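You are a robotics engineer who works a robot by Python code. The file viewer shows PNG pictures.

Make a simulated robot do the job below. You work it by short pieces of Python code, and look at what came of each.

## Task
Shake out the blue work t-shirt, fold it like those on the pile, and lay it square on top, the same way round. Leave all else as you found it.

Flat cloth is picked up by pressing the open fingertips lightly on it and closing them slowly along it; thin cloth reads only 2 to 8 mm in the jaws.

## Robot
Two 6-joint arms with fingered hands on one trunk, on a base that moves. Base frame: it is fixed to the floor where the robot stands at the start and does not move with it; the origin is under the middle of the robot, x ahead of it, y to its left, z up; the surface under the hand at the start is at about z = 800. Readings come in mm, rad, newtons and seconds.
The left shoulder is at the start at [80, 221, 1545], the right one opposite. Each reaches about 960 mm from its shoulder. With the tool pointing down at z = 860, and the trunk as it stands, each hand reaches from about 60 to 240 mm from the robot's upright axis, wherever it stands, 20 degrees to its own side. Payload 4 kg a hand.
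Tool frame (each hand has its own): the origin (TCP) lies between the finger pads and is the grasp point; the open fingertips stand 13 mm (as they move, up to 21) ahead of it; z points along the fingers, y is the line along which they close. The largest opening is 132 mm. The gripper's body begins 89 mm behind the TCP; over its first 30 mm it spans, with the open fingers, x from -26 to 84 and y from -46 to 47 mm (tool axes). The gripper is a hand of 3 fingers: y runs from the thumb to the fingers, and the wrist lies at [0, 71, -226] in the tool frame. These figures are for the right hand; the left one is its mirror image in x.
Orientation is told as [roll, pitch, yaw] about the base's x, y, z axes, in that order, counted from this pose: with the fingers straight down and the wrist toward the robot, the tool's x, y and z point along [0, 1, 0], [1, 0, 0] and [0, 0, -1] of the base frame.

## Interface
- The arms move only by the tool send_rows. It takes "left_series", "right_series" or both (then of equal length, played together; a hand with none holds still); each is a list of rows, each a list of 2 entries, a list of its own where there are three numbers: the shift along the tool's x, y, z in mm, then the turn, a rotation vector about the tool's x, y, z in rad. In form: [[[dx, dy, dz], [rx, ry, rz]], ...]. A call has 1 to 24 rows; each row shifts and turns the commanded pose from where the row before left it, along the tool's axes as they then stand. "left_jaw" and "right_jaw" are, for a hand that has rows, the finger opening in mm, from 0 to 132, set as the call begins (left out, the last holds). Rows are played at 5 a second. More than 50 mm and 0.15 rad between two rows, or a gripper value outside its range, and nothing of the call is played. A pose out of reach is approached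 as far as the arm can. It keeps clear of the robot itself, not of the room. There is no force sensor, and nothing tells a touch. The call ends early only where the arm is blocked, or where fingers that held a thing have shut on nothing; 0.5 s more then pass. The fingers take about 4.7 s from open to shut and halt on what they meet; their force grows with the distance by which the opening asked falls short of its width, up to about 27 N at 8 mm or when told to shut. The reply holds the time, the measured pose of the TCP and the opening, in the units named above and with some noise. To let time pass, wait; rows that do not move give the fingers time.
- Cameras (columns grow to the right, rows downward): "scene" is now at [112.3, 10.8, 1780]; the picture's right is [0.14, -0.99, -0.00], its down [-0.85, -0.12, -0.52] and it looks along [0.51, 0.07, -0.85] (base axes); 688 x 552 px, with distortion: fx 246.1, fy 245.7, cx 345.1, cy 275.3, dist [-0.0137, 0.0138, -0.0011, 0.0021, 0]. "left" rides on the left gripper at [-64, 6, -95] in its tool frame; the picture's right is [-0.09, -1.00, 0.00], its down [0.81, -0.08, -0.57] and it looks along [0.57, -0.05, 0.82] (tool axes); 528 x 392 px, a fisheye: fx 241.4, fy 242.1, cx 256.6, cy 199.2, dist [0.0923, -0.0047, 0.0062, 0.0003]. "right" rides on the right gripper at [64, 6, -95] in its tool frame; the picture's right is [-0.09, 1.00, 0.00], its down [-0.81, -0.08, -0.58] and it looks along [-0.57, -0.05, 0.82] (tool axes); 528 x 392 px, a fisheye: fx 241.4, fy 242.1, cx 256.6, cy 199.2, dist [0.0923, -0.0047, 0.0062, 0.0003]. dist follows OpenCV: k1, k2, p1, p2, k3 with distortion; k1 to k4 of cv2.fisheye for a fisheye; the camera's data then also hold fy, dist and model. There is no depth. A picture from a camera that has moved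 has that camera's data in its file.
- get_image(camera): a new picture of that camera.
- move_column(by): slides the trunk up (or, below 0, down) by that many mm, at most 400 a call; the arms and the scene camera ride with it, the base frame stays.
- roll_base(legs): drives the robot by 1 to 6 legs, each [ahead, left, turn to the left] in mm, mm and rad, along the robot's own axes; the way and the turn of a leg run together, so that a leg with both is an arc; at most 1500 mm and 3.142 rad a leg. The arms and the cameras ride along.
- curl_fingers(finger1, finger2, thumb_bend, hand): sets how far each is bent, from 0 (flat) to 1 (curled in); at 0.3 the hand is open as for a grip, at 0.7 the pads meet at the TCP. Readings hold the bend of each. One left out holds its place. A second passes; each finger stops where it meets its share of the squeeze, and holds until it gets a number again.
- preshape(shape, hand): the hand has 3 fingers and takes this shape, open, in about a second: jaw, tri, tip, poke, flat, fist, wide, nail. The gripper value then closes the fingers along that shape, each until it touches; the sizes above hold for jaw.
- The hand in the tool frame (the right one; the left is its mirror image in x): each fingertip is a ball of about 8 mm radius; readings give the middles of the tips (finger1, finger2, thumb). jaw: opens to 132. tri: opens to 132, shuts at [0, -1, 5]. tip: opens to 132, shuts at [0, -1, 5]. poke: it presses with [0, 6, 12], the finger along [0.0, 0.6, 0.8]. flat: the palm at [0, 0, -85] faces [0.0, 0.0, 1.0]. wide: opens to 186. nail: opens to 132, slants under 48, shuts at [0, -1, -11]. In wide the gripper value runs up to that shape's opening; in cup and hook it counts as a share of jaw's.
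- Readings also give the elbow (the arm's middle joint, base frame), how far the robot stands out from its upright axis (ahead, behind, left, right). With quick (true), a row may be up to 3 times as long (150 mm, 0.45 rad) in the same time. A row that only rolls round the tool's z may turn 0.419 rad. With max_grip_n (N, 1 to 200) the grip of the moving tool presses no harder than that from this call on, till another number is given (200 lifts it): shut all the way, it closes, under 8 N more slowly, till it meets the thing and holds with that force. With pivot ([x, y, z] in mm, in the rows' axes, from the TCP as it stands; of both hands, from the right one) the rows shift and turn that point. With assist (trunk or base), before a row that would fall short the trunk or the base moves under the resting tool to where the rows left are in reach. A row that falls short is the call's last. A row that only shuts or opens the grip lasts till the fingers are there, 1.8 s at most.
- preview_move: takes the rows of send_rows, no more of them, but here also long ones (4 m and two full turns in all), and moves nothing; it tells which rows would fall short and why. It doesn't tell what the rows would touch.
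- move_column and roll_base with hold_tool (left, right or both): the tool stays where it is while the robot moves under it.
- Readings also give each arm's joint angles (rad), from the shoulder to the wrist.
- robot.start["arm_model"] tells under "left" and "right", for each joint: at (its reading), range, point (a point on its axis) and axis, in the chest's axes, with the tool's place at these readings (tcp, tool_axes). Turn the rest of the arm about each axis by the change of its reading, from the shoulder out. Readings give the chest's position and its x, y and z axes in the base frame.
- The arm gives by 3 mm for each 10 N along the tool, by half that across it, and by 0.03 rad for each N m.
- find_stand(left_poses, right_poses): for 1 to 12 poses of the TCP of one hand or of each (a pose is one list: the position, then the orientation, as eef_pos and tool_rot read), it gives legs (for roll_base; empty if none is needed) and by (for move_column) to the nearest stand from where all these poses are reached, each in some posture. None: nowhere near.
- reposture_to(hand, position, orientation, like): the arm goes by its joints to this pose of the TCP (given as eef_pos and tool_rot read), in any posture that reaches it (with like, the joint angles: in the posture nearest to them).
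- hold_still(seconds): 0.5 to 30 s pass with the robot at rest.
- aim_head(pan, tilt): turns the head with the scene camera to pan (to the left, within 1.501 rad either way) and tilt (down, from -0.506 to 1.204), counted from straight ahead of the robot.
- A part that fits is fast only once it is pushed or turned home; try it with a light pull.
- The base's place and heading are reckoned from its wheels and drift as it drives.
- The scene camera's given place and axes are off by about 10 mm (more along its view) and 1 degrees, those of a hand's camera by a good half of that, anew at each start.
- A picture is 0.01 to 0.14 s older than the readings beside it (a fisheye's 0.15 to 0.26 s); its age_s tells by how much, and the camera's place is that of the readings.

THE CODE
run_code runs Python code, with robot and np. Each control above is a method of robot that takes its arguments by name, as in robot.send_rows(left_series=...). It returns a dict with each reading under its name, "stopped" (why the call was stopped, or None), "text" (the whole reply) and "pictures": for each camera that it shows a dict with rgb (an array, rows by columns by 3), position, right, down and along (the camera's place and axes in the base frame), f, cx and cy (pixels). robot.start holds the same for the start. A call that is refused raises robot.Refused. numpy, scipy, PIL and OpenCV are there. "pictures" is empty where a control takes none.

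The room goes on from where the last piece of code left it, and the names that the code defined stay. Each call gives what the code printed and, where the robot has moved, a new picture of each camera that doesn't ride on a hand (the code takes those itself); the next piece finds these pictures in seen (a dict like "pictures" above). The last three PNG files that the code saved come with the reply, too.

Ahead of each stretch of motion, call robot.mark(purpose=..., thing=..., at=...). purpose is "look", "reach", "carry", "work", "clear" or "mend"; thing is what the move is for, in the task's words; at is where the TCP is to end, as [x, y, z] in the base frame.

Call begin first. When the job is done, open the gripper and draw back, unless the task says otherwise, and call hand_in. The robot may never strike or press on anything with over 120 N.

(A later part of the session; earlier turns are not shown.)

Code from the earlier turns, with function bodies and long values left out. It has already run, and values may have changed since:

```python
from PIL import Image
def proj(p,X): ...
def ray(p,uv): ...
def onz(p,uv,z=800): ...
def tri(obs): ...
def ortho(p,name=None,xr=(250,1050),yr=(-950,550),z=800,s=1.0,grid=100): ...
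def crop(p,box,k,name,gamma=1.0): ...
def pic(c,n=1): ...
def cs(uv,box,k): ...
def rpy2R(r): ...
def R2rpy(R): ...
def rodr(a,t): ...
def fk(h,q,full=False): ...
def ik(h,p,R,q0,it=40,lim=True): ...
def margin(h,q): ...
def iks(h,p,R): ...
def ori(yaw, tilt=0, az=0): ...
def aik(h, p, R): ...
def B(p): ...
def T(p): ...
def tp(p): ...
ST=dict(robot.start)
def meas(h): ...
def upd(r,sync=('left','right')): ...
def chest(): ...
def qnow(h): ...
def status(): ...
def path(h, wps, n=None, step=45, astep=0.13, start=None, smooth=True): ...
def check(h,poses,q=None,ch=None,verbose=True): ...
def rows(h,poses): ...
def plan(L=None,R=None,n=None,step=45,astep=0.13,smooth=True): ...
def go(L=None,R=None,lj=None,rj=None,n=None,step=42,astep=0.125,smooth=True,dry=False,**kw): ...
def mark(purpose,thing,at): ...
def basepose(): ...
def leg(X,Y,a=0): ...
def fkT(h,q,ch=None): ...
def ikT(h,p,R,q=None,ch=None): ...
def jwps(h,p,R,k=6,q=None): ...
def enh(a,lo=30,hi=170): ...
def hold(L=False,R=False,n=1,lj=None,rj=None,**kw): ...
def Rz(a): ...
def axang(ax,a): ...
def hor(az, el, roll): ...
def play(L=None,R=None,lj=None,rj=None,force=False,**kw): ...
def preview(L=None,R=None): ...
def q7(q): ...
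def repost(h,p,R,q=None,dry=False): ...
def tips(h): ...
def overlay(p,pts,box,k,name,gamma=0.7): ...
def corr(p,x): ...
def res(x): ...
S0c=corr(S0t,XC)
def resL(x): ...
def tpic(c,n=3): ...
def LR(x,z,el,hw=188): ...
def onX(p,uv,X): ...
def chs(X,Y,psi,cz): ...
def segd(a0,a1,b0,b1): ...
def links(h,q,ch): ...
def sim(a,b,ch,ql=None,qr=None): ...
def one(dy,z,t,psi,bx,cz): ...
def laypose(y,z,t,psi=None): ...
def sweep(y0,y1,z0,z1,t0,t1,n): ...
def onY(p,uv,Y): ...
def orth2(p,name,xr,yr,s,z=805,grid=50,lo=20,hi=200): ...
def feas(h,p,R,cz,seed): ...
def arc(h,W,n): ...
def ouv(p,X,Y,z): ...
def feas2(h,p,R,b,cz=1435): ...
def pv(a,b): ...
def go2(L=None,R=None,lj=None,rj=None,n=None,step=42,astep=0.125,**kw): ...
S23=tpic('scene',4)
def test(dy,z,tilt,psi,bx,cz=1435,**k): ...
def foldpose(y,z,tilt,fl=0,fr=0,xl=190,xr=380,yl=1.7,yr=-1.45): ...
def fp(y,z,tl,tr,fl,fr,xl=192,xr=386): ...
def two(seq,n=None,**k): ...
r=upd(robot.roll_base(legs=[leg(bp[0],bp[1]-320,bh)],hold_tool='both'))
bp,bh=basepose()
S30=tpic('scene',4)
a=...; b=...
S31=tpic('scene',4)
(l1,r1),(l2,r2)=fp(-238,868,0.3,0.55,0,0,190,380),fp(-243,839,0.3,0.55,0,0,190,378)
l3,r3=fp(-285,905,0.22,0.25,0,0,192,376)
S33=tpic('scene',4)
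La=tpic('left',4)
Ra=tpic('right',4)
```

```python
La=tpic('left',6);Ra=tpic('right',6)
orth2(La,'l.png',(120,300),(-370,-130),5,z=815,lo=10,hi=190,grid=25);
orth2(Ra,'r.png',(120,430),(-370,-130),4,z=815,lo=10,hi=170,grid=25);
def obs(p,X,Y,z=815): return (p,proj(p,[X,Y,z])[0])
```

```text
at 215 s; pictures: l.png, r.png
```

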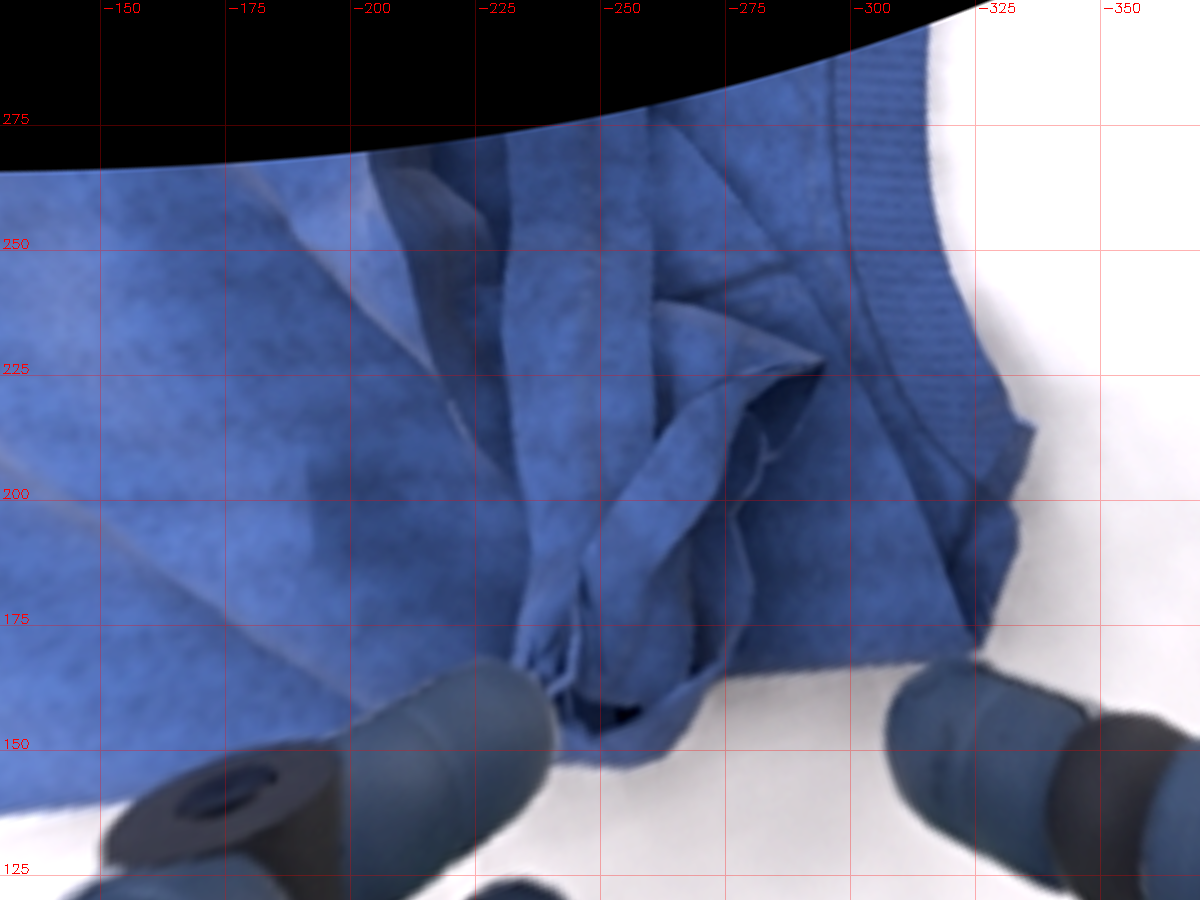

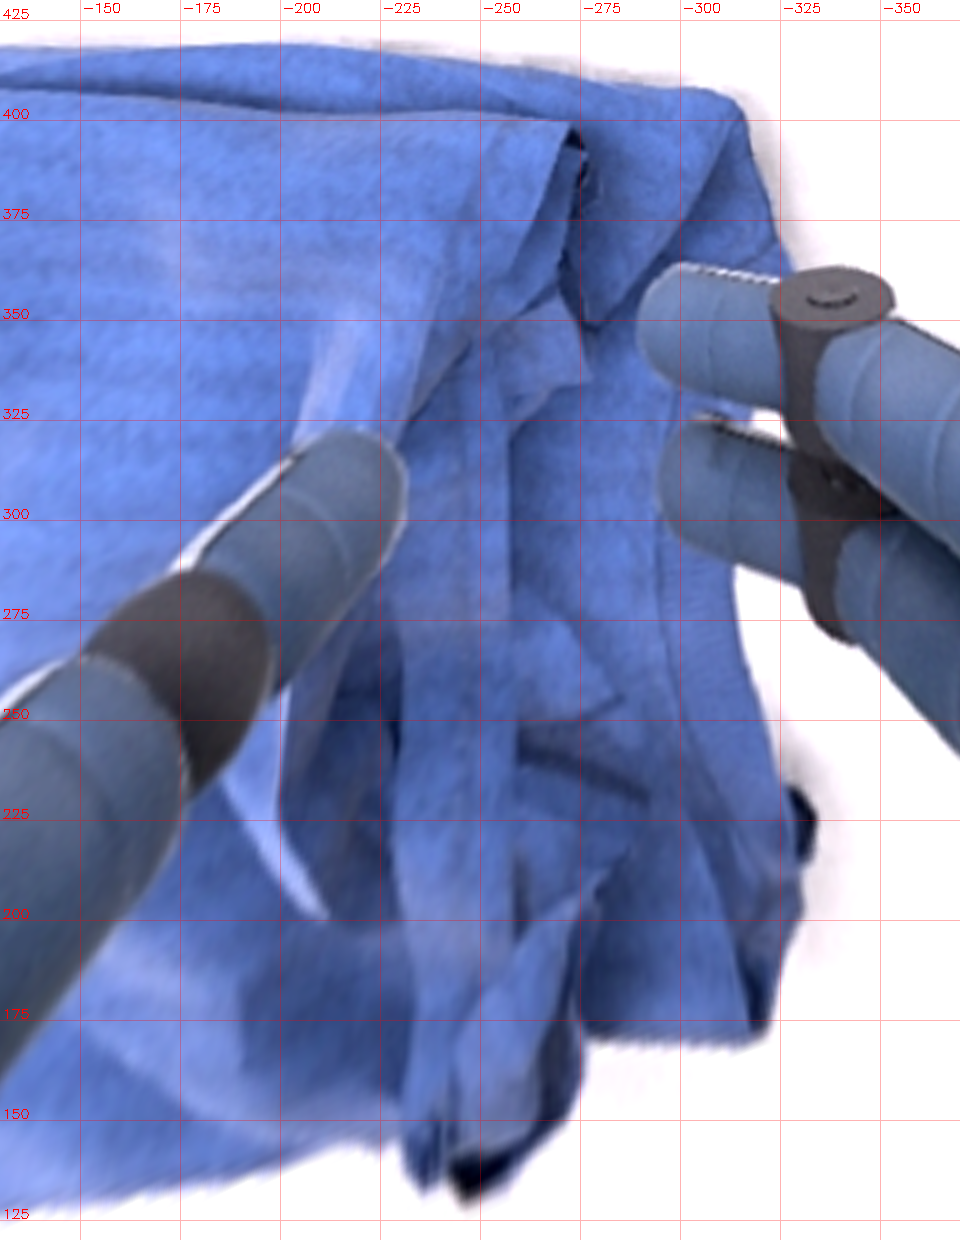

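```python
def fq(yl,zl,yr,zr,t=0.09,xl=194,xr=380):
    return (np.array([xl,yl,zl],float),axang([1,0,0],t)@ori(1.62)),(np.array([xr,yr,zr],float),axang([1,0,0],t)@ori(-1.52))
mark('reach','folded t-shirt',[287,-297,818])
w1=fq(-262,872,-285,875);w2=fq(-258,836,-296,845)
go2(L=[w1[0],w2[0]],R=[w1[1],w2[1]],lj=90,rj=90,n=10)
print(ST['left_opening'],ST['right_opening'])
La0=tpic('left',2)
w3=fq(-297,832,-297,834);w4=fq(-299,818,-297,818)
go2(L=[w3[0],w4[0]],R=[w3[1],w4[1]],step=12)
status()
La=tpic('left',3);Ra=tpic('right',3)
Image.fromarray(np.hstack([La['rgb'],Ra['rgb']])).resize((1584,588)).save('c.png')
crop(La0,(0,0,528,392),1.5,'l.png')
```

```text
err 0.000 0.000 marg 0.52 0.25 q5 1.34 1.62 clear 21
 chk left n 10 err 0.000 margin 0.52 jump 0.04 bad [] q [-0.81  0.17  1.5   0.52 -1.34  2.1 ]
 chk right n 10 err 0.000 margin 0.25 jump 0.03 bad [] q [ 0.24  0.19  1.46  0.79 -1.62  1.63]
91.3 89.2
err 0.000 0.000 marg 0.68 0.39 q5 1.24 1.56 clear 30
 chk left n 6 err 0.000 margin 0.68 jump 0.03 bad [] q [-0.89  0.23  1.36  0.51 -1.24  2.13]
 chk right n 6 err 0.000 margin 0.39 jump 0.03 bad [] q [ 0.24  0.2   1.37  0.79 -1.56  1.57]
left [ 194.  -300.   819.3] err [ 0.  -1.   1.3] z [ 0.   0.1 -1. ] y [-0.05  0.99  0.1 ] open 91.6 q [-0.9   0.23  1.37  0.49 -1.24  2.15]
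right [ 380.1 -297.2  818.9] err [ 0.1 -0.2  0.9] z [ 0.    0.09 -1.  ] y [ 0.05 -0.99 -0.09] open 89.2 q [ 0.24  0.18  1.4   0.79 -1.57  1.57]
chest [-204. -222. 1435.] t 219.4
at 219 s; pictures: scene, c.png, l.png
```

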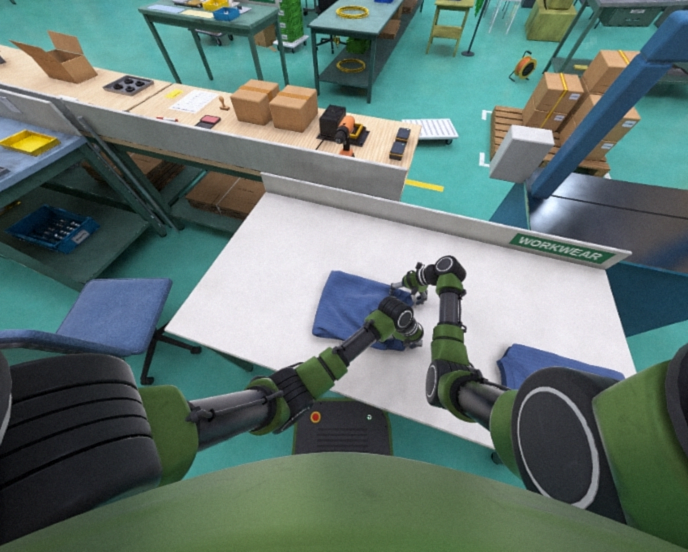

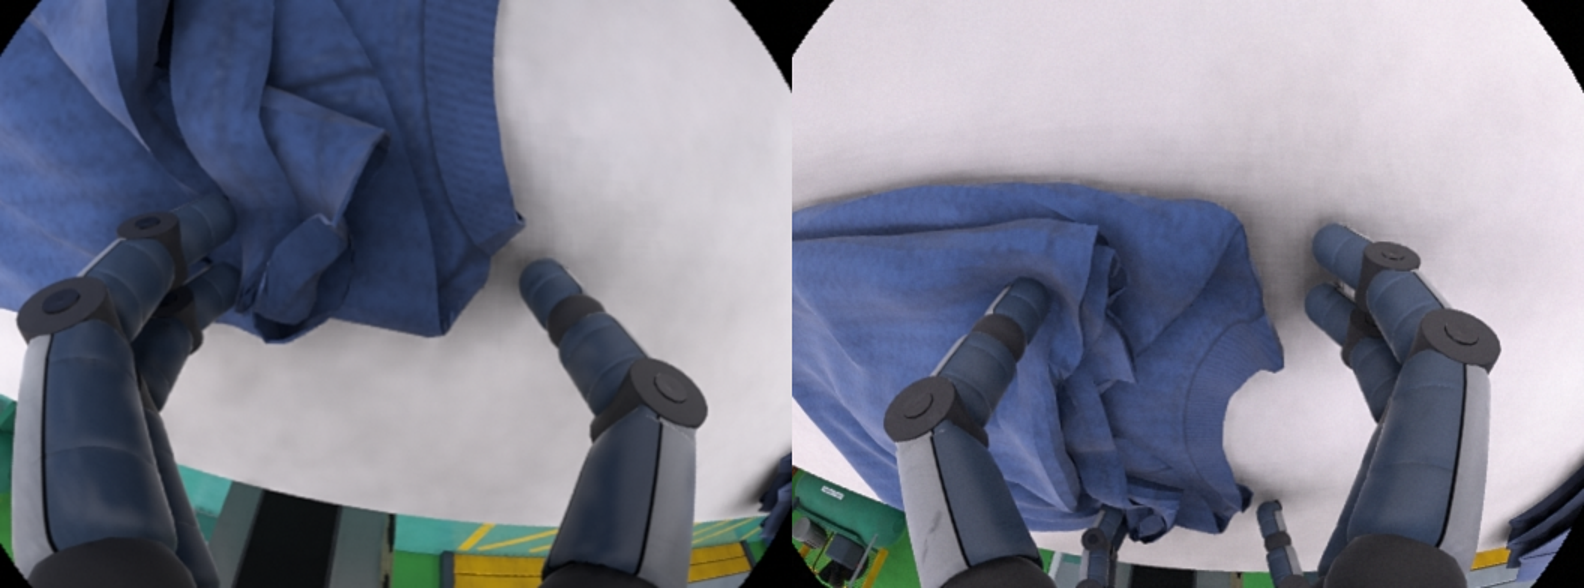

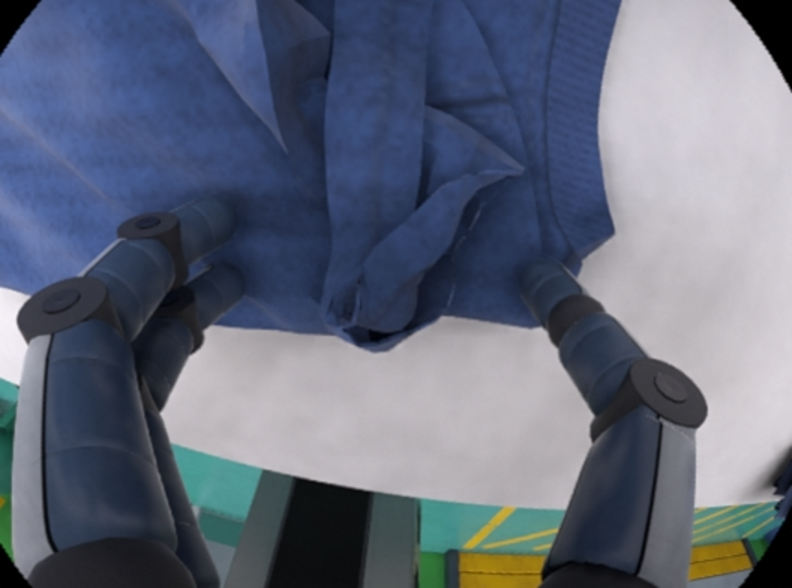

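```python
w=fq(-262,815,-260,815)
a,b=plan([w[0]],[w[1]],n=15,smooth=False);assert pv(a,b)
play(a,b,lj=0,rj=0);status()
La0=tpic('left',1);Ra0=tpic('right',1)
mark('carry','folded t-shirt',[287,-100,1110])
w1=fq(-256,840,-254,840);w2=fq(-230,885,-228,885)
go2(L=[w1[0],w2[0]],R=[w1[1],w2[1]],step=20)
status()
La=tpic('left',3);Ra=tpic('right',3)
Image.fromarray(np.vstack([np.hstack([La0['rgb'],Ra0['rgb']]),np.hstack([La['rgb'],Ra['rgb']])])).resize((1584,1176)).save('c.png')
```

```text
chk left n 15 err 0.000 margin 0.73 jump 0.02 bad [] q [-0.82  0.18  1.42  0.53 -1.28  2.07]
 chk right n 15 err 0.000 margin 0.45 jump 0.03 bad [] q [ 0.16  0.21  1.34  0.79 -1.5   1.62]
left [ 193.8 -264.5  819.5] err [-0.2 -2.5  4.5] z [ 0.    0.1  -0.99] y [-0.05  0.99  0.1 ] open 17.3 q [-0.83  0.18  1.44  0.51 -1.29  2.09]
right [ 379.9 -261.6  818.3] err [-0.1 -1.6  3.3] z [ 0.   0.1 -1. ] y [ 0.05 -0.99 -0.1 ] open 22.4 q [ 0.17  0.2   1.38  0.79 -1.51  1.61]
chest [-206. -222. 1435.] t 223.0
err 0.000 0.000 marg 0.51 0.42 q5 1.31 1.52 clear 41
 chk left n 5 err 0.000 margin 0.51 jump 0.06 bad [] q [-0.75  0.14  1.67  0.53 -1.5   2.12]
 chk right n 5 err 0.000 margin 0.42 jump 0.05 bad [] q [ 0.09  0.22  1.53  0.78 -1.59  1.8 ]
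left [ 193.5 -231.7  885.8] err [-0.5 -1.7  0.8] z [ 0.    0.09 -1.  ] y [-0.05  0.99  0.09] open 15.3 q [-0.76  0.13  1.69  0.52 -1.5   2.14]
right [ 378.9 -228.7  884.6] err [-1.1 -0.7 -0.4] z [ 0.    0.09 -1.  ] y [ 0.05 -0.99 -0.09] open 11.4 q [ 0.09  0.2   1.56  0.77 -1.6   1.8 ]
chest [-204. -222. 1435.] t 224.9
at 225 s; pictures: scene, c.png
```

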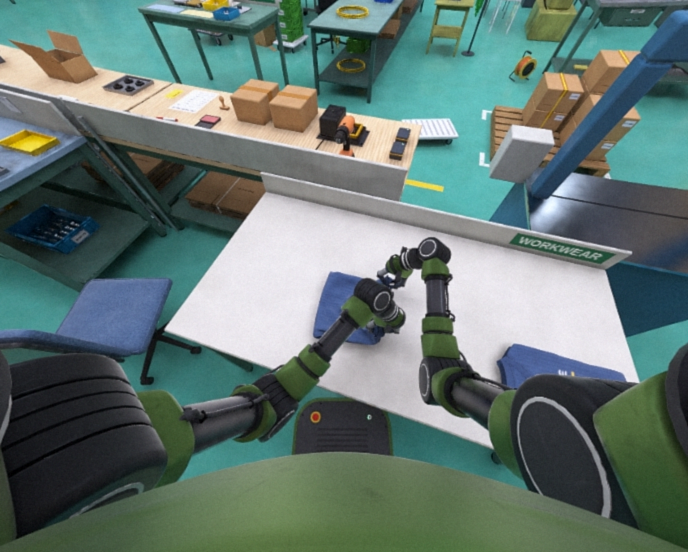

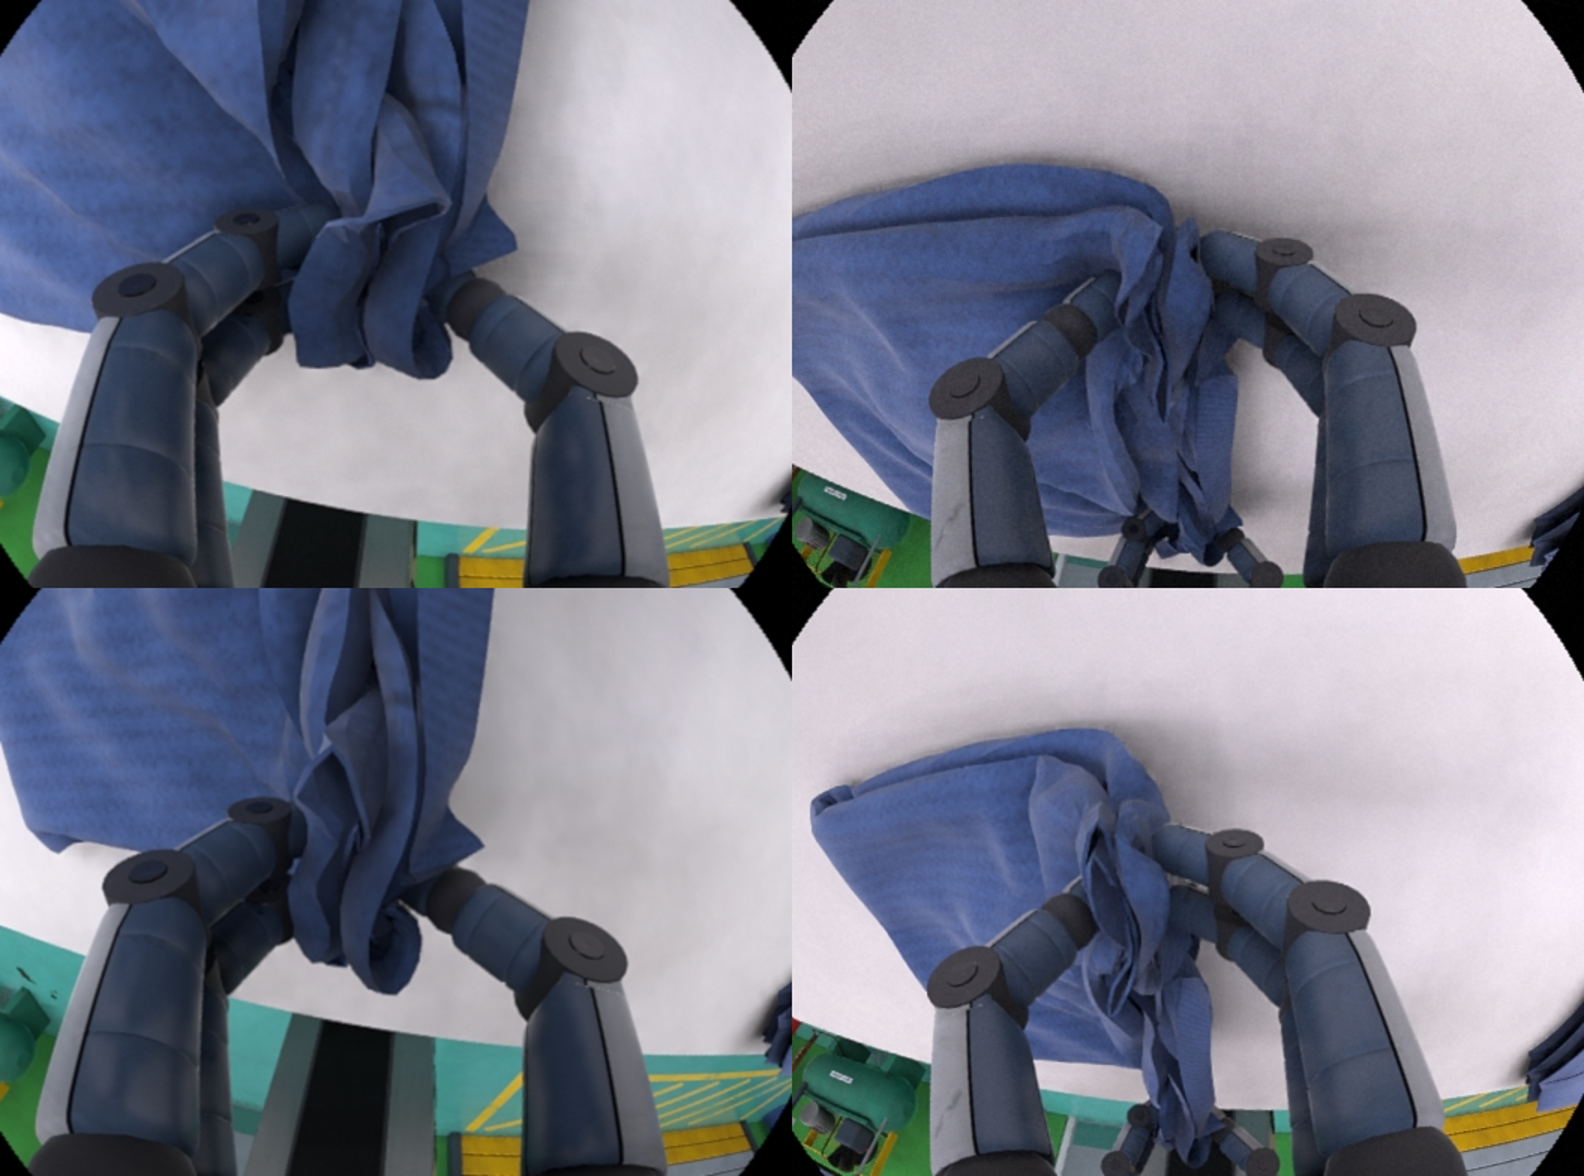

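```python
def gp(y,z,tl,tr,fl,fr,xl,xr):
    return (np.array([xl,y,z],float),axang([1,0,0],tl)@ori(1.62,fl)),(np.array([xr,y,z],float),axang([1,0,0],tr)@ori(-1.52,fr))
def ev(l,r,ch):
    c,A=ch
    ql,e1=ik('left',A.T@(l[0]-c),A.T@l[1],[-0.4,0.1,1.8,.5,-1.5,1.9],60);qr,e2=ik('right',A.T@(r[0]-c),A.T@r[1],[0,0.3,1.5,.8,-1.5,1.8],60)
    if e1>2e-3 or e2>2e-3: return None
    LL,RR=links('left',ql,ch),links('right',qr,ch)
    cl=min(segd(u[0],u[1],v[0],v[1])-u[2]-v[2] for u in LL for v in RR)
    el=fk('left',ql,True)[3][2]
    return round(cl),round(min(margin('left',ql),margin('right',qr)),2),round(qr[2],2),el[:2].round().tolist()
for psi in [0.3,0.5]:
 for bx in [-270,-320]:
  for cz in [1435,1480]:
    for dy0 in [-60,0]:
        ch=chs(bx,0,psi,cz)
        print(psi,bx,cz,dy0,ev(*gp(dy0,1165,-0.1,0.3,0.6,0.5,87,273),ch),ev(*gp(dy0+140,1020,-0.3,-0.1,0.3,0.25,87,273),ch),ev(*gp(dy0+285,895,-0.55,-0.55,0,0.05,87,273),ch))
```

```text
0.3 -270 1435 -60 (40, np.float64(0.1), np.float64(2.46), [118.0, 145.0]) (58, np.float64(0.26), np.float64(1.99), [41.0, 235.0]) (46, np.float64(0.01), np.float64(0.82), [111.0, 226.0])
0.3 -270 1435 0 None (58, np.float64(0.26), np.float64(1.88), [40.0, 227.0]) None
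0.3 -270 1480 -60 (36, np.float64(0.16), np.float64(2.41), [98.0, 181.0]) (58, np.float64(0.36), np.float64(1.92), [25.0, 241.0]) (46, np.float64(0.05), np.float64(0.58), [116.0, 227.0])
0.3 -270 1480 0 (58, np.float64(0.05), np.float64(2.39), [82.0, 213.0]) (58, np.float64(0.36), np.float64(1.8), [23.0, 230.0]) None
0.3 -320 1435 -60 (41, np.float64(0.22), np.float64(2.31), [141.0, 126.0]) (58, np.float64(0.33), np.float64(1.85), [88.0, 216.0]) (46, np.float64(0.06), np.float64(0.42), [157.0, 229.0])
0.3 -320 1435 0 (57, np.float64(0.12), np.float64(2.29), [138.0, 156.0]) (58, np.float64(0.32), np.float64(1.73), [90.0, 218.0]) None
0.3 -320 1480 -60 (35, np.float64(0.27), np.float64(2.26), [120.0, 156.0]) (58, np.float64(0.44), np.float64(1.78), [72.0, 222.0]) None
0.3 -320 1480 0 (54, np.float64(0.17), np.float64(2.24), [110.0, 185.0]) (58, np.float64(0.39), np.float64(1.66), [73.0, 221.0]) None
0.5 -270 1435 -60 (22, np.float64(0.01), np.float64(2.55), [120.0, 118.0]) (58, np.float64(0.27), np.float64(2.14), [84.0, 215.0]) (46, np.float64(0.06), np.float64(1.13), [155.0, 214.0])
0.5 -270 1435 0 (51, np.float64(0.01), np.float64(2.55), [123.0, 147.0]) (58, np.float64(0.31), np.float64(2.03), [86.0, 216.0]) None
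0.5 -270 1480 -60 (22, np.float64(0.07), np.float64(2.5), [106.0, 151.0]) (58, np.float64(0.4), np.float64(2.06), [70.0, 224.0]) (46, np.float64(0.1), np.float64(0.98), [161.0, 213.0])
0.5 -270 1480 0 (49, np.float64(0.07), np.float64(2.5), [101.0, 181.0]) (58, np.float64(0.38), np.float64(1.96), [70.0, 223.0]) (46, np.float64(0.0), np.float64(0.56), [190.0, 225.0])
0.5 -320 1435 -60 (29, np.float64(0.16), np.float64(2.41), [142.0, 96.0]) (52, np.float64(0.28), np.float64(2.0), [125.0, 190.0]) (46, np.float64(0.11), np.float64(0.93), [202.0, 204.0])
0.5 -320 1435 0 (50, np.float64(0.16), np.float64(2.41), [147.0, 124.0]) (58, np.float64(0.33), np.float64(1.9), [130.0, 198.0]) (46, np.float64(0.01), np.float64(0.45), [229.0, 218.0])
0.5 -320 1480 -60 (23, np.float64(0.21), np.float64(2.36), [127.0, 125.0]) (58, np.float64(0.4), np.float64(1.93), [111.0, 198.0]) (46, np.float64(0.16), np.float64(0.73), [209.0, 203.0])
0.5 -320 1480 0 (47, np.float64(0.21), np.float64(2.36), [126.0, 152.0]) (58, np.float64(0.4), np.float64(1.83), [115.0, 204.0]) None
at 225 s; pictures: none, as the robot has not moved
```

```python
W=[gp(-125,1000,0.05,0.2,0.28,0.2,194,380),gp(-25,1135,0.0,0.25,0.6,0.45,194,380)]
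a,b=plan([w[0] for w in W],[w[1] for w in W],step=28);print(sim(a,b,chest())[0]);assert pv(a,b)
mark('carry','folded t-shirt',[180,-965,1180])
play(a,b)
upd(robot.move_column(by=45));status()
S34=tpic('scene',4);crop(S34,(220,170,510,420),4.5,'c.png',0.8)
La=tpic('left',2);Ra=tpic('right',2)
Image.fromarray(np.hstack([La['rgb'],Ra['rgb']])).resize((1584,588)).save('r.png')
```

```text
err 0.000 0.000 marg 0.03 0.42 q5 1.52 1.43 clear 44
 chk left n 14 err 0.000 margin 0.03 jump 0.09 bad [] q [-0.16 -0.01  2.54  0.82 -1.87  1.79]
 chk right n 14 err 0.000 margin 0.42 jump 0.05 bad [] q [-0.35  0.38  1.97  0.47 -1.43  2.22]
left [ 193.9  -25.6 1179.4] err [0. 0. 0.] z [ 0.56  0.   -0.83] y [-0.04  1.   -0.02] open 14.2 q [-0.18 -0.01  2.56  0.8  -1.87  1.8 ]
right [ 378.7  -25.5 1179.6] err [0. 0. 0.] z [ 0.43  0.22 -0.87] y [ 0.05 -0.97 -0.22] open 11.4 q [-0.36  0.37  2.    0.47 -1.44  2.22]
chest [-204. -220. 1480.] t 229.6
at 230 s; pictures: scene, c.png, r.png
```

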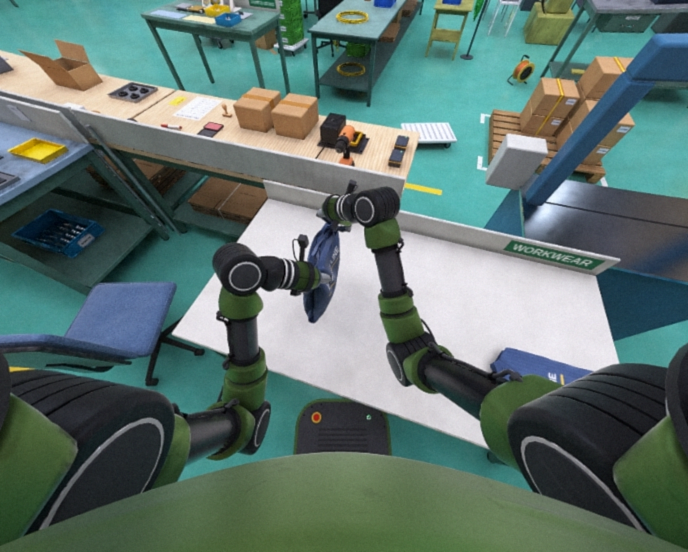

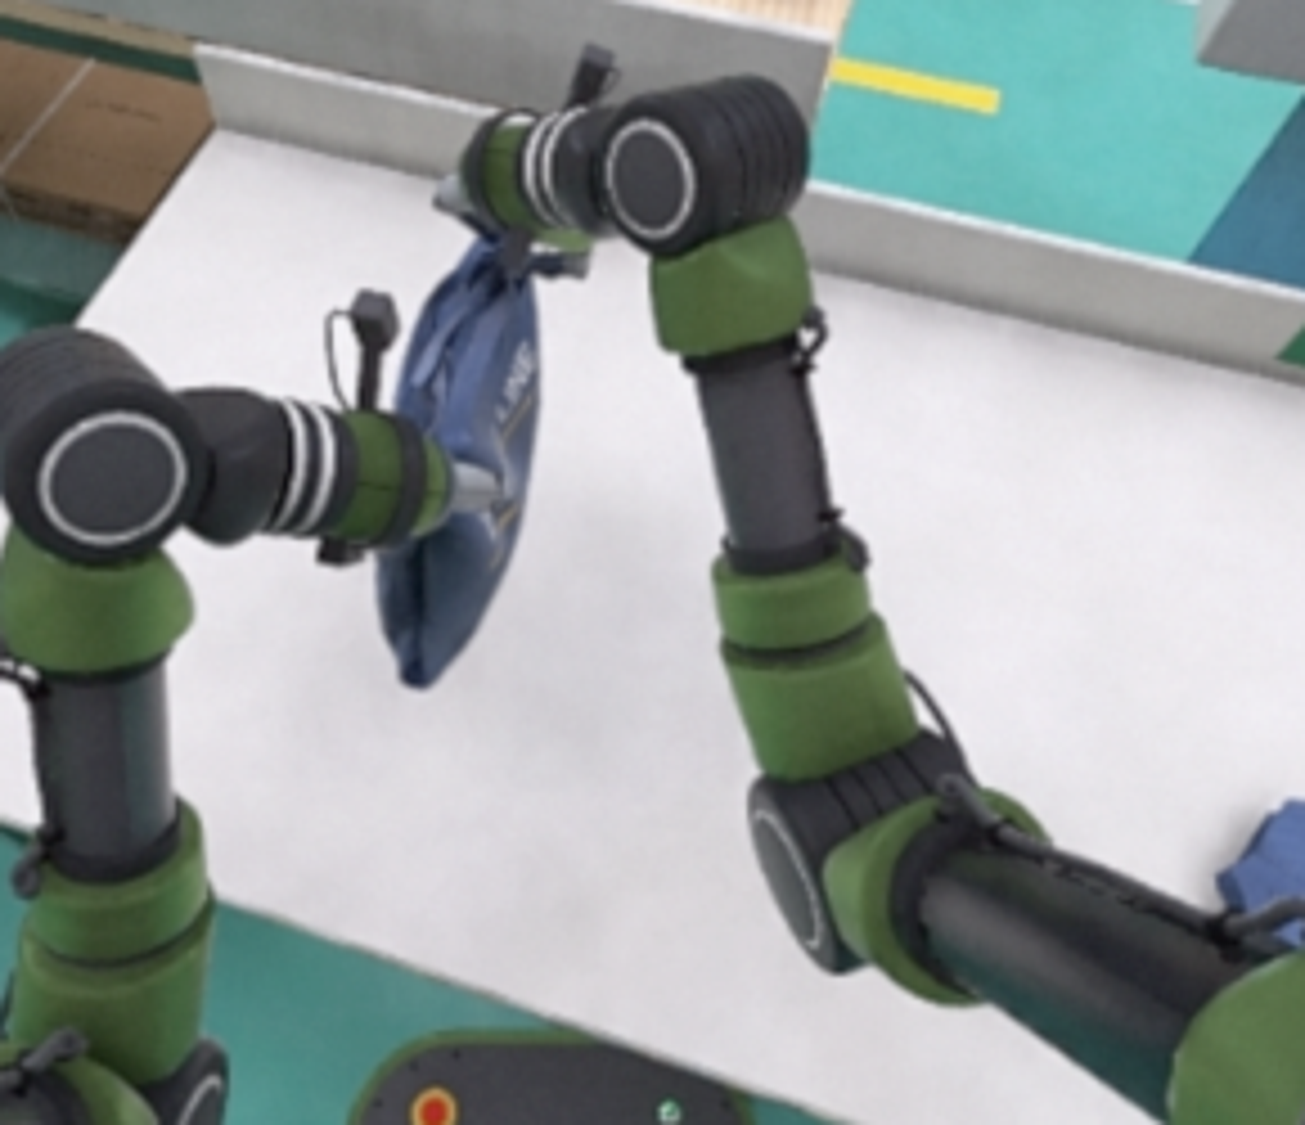

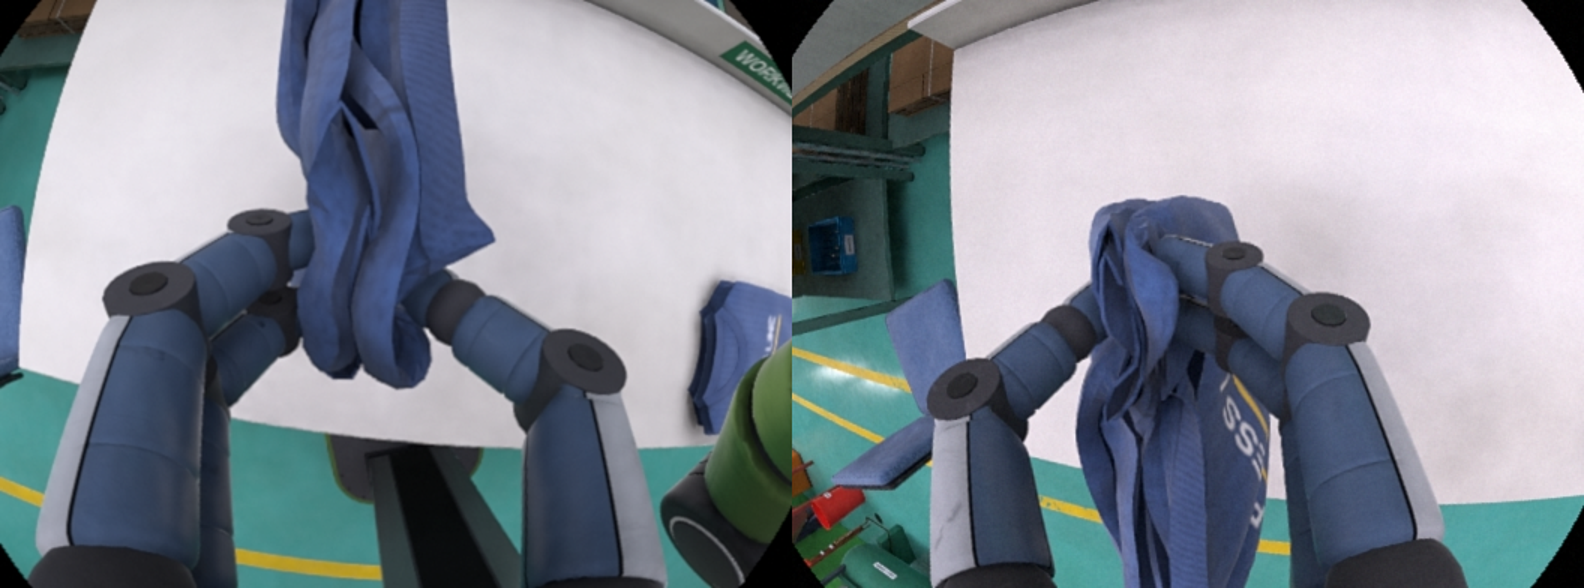

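```python
ortho(S23,'o.png',xr=(-500,500),yr=(-1700,450),z=0,s=0.7)
ortho(S23,'c.png',xr=(-450,50),yr=(-300,450),z=200,s=1.2)
print(onz(S23,(517,384),0).round(),onz(S34,(490,459),0).round())
for z in (0,150,250): print(z,[onz(S0c,uv,z).round().tolist() for uv in [(645,358),(688,357),(622,296)]])
```

```text
[    5. -1026.    -0.] [  -15. -1034.     0.]
0 [[95.0, -2012.0, 0.0], [96.0, -2292.0, 0.0], [567.0, -2159.0, 0.0]]
150 [[71.0, -1833.0, 150.0], [72.0, -2090.0, 150.0], [504.0, -1967.0, 150.0]]
250 [[56.0, -1714.0, 250.0], [57.0, -1955.0, 250.0], [462.0, -1840.0, 250.0]]
at 230 s; pictures: o.png, c.png
```

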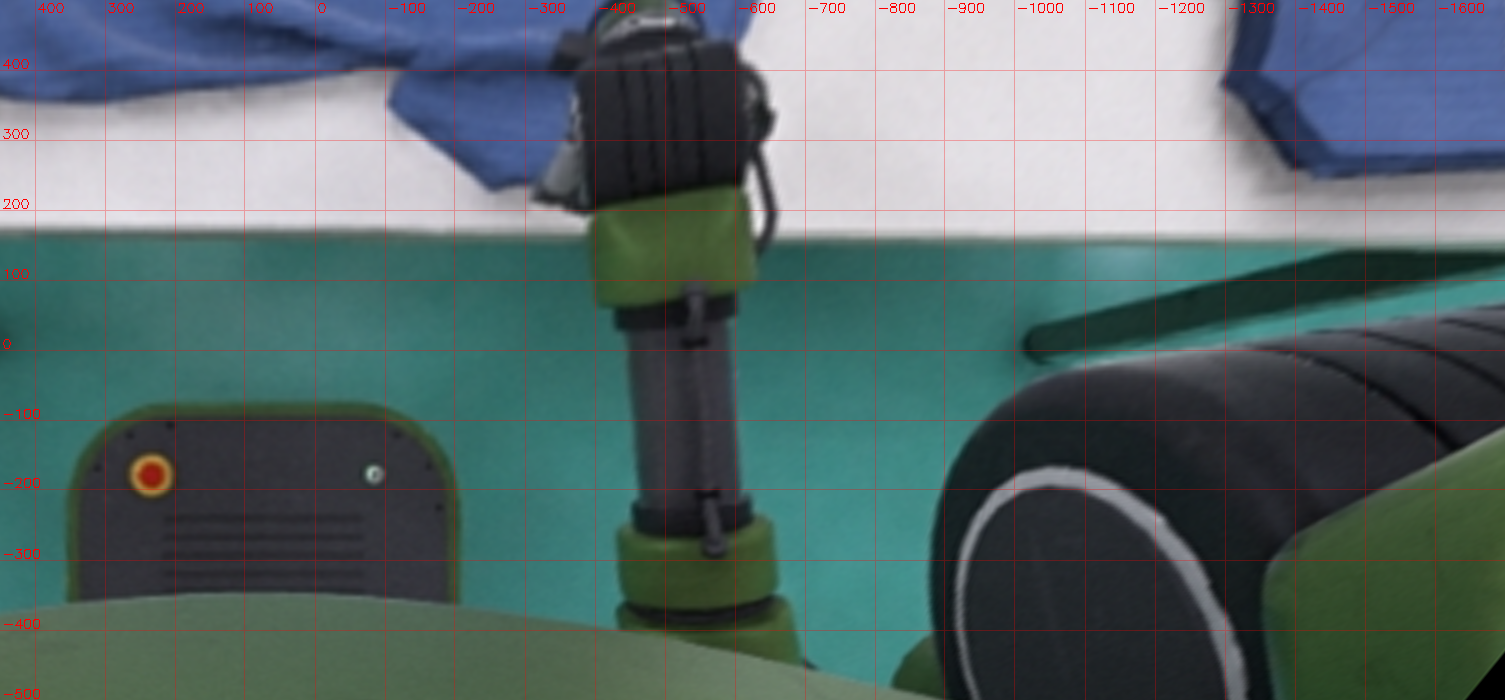

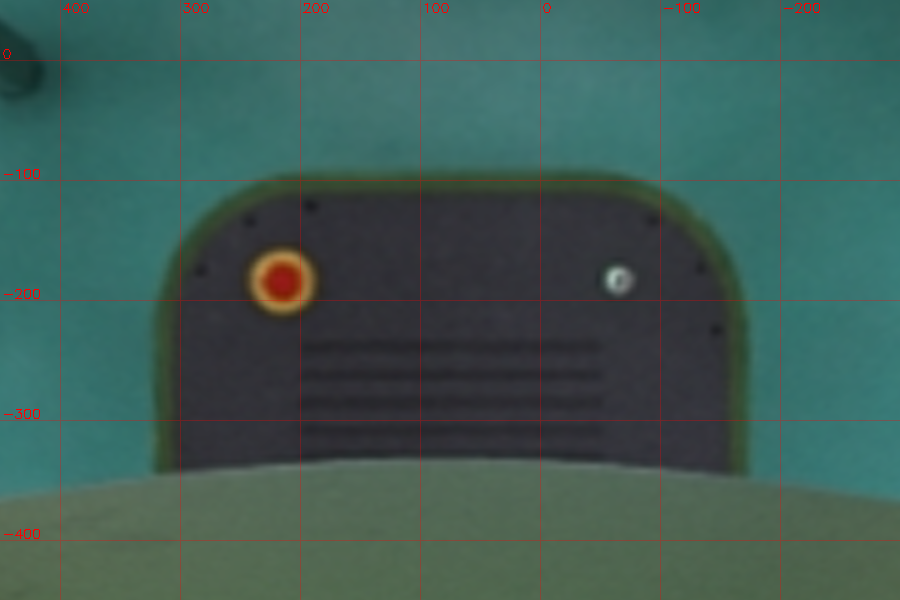

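```python
for psi,bx in [(0.35,-335),(0.42,-340)]:
    for dy0 in [-70,-45]:
        ch=chs(bx,0,psi,1435)
        print(psi,bx,dy0,ev(*gp(dy0,1135,-0.1,0.3,0.55,0.4,87,273),ch),ev(*gp(dy0+140,1010,-0.3,-0.1,0.3,0.25,87,273),ch),ev(*gp(dy0+285,895,-0.45,-0.45,0.1,0.15,87,273),ch))
mark('carry','folded t-shirt',[180,-965,1180])
r=upd(robot.roll_base(legs=[leg(-337,-905,0.37)]));bp,bh=basepose();print(bp,bh,r['text'][:60]);status()
S35=tpic('scene',5)
orth2(S35,'o.png',(-80,420),(-1120,-500),2,z=850,lo=20,hi=220);
La=tpic('left',3);Ra=tpic('right',3)
Image.fromarray(np.hstack([La['rgb'],Ra['rgb']])).resize((1584,588)).save('r.png')
```

```text
0.35 -335 -70 (35, np.float64(0.2), np.float64(2.21), [144.0, 120.0]) (54, np.float64(0.34), np.float64(1.84), [108.0, 205.0]) (44, np.float64(0.19), np.float64(0.9), [151.0, 220.0])
0.35 -335 -45 (43, np.float64(0.24), np.float64(2.21), [143.0, 133.0]) (58, np.float64(0.37), np.float64(1.8), [107.0, 208.0]) (44, np.float64(0.14), np.float64(0.75), [160.0, 225.0])
0.42 -340 -70 (32, np.float64(0.18), np.float64(2.23), [147.0, 107.0]) (51, np.float64(0.32), np.float64(1.88), [124.0, 193.0]) (44, np.float64(0.21), np.float64(0.99), [171.0, 212.0])
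0.42 -340 -45 (40, np.float64(0.22), np.float64(2.23), [148.0, 119.0]) (58, np.float64(0.35), np.float64(1.84), [125.0, 197.0]) (44, np.float64(0.16), np.float64(0.86), [180.0, 216.0])
[-330.27710658 -911.36753542] 0.36440000000000006 t: 233.9
left_eef_pos: [487.5, -731.1, 1179.4]
left_tool_rot
left [  53.9 -688.  1179.4] err [0. 0. 0.] z [ 0.56  0.04 -0.83] y [-0.11  0.99 -0.03] open 14.2 q [-0.18 -0.01  2.56  0.8  -1.87  1.8 ]
right [ 238.3 -675.3 1179.5] err [0. 0. 0.] z [ 0.42  0.25 -0.87] y [ 0.11 -0.97 -0.22] open 11.4 q [-0.36  0.37  2.    0.47 -1.44  2.22]
chest [-329. -910. 1480.] t 233.9
at 235 s; pictures: scene, o.png, r.png
```

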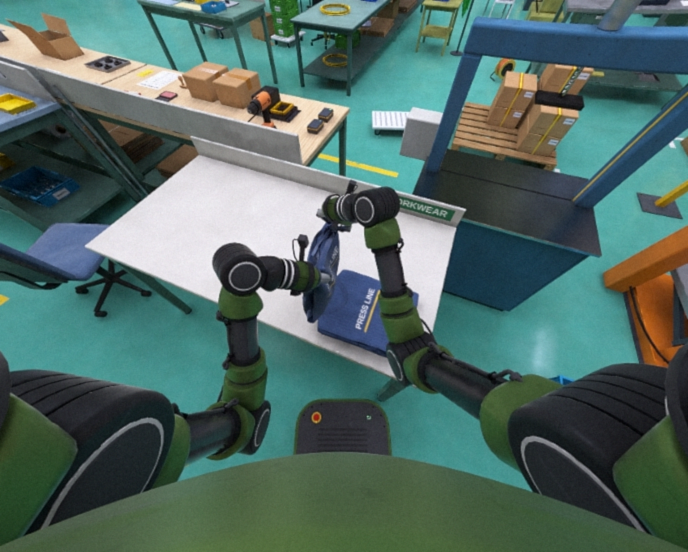

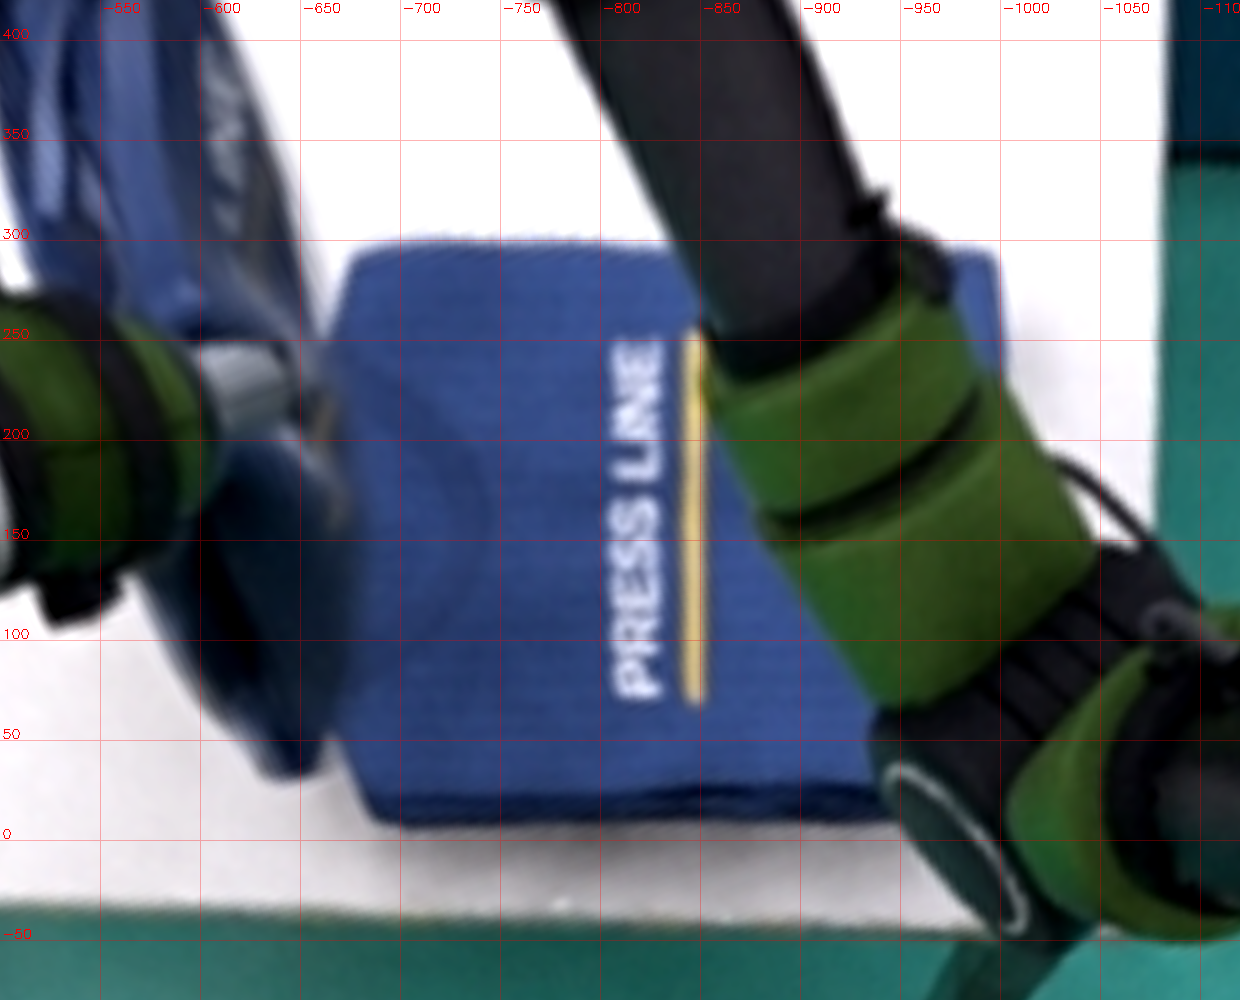

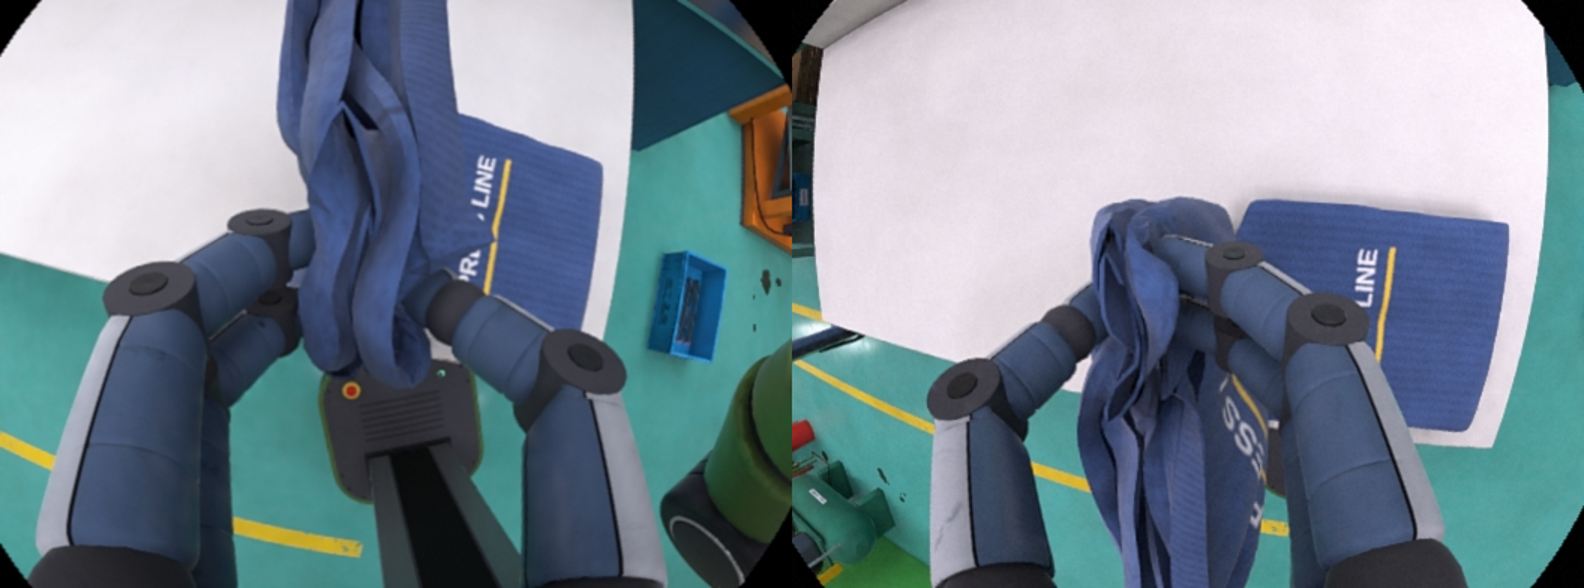

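```python
S35=tpic('scene',4);La=tpic('left',3);Ra=tpic('right',3)
orth2(La,'l.png',(-80,420),(-1120,-600),2,z=850,lo=0,hi=255,grid=50);
orth2(Ra,'r.png',(-80,420),(-1120,-600),2,z=850,lo=0,hi=255,grid=50);
crop(S35,(290,210,430,370),8,'c.png',0.75)
```

```text
at 235 s; pictures: l.png, r.png, c.png
```

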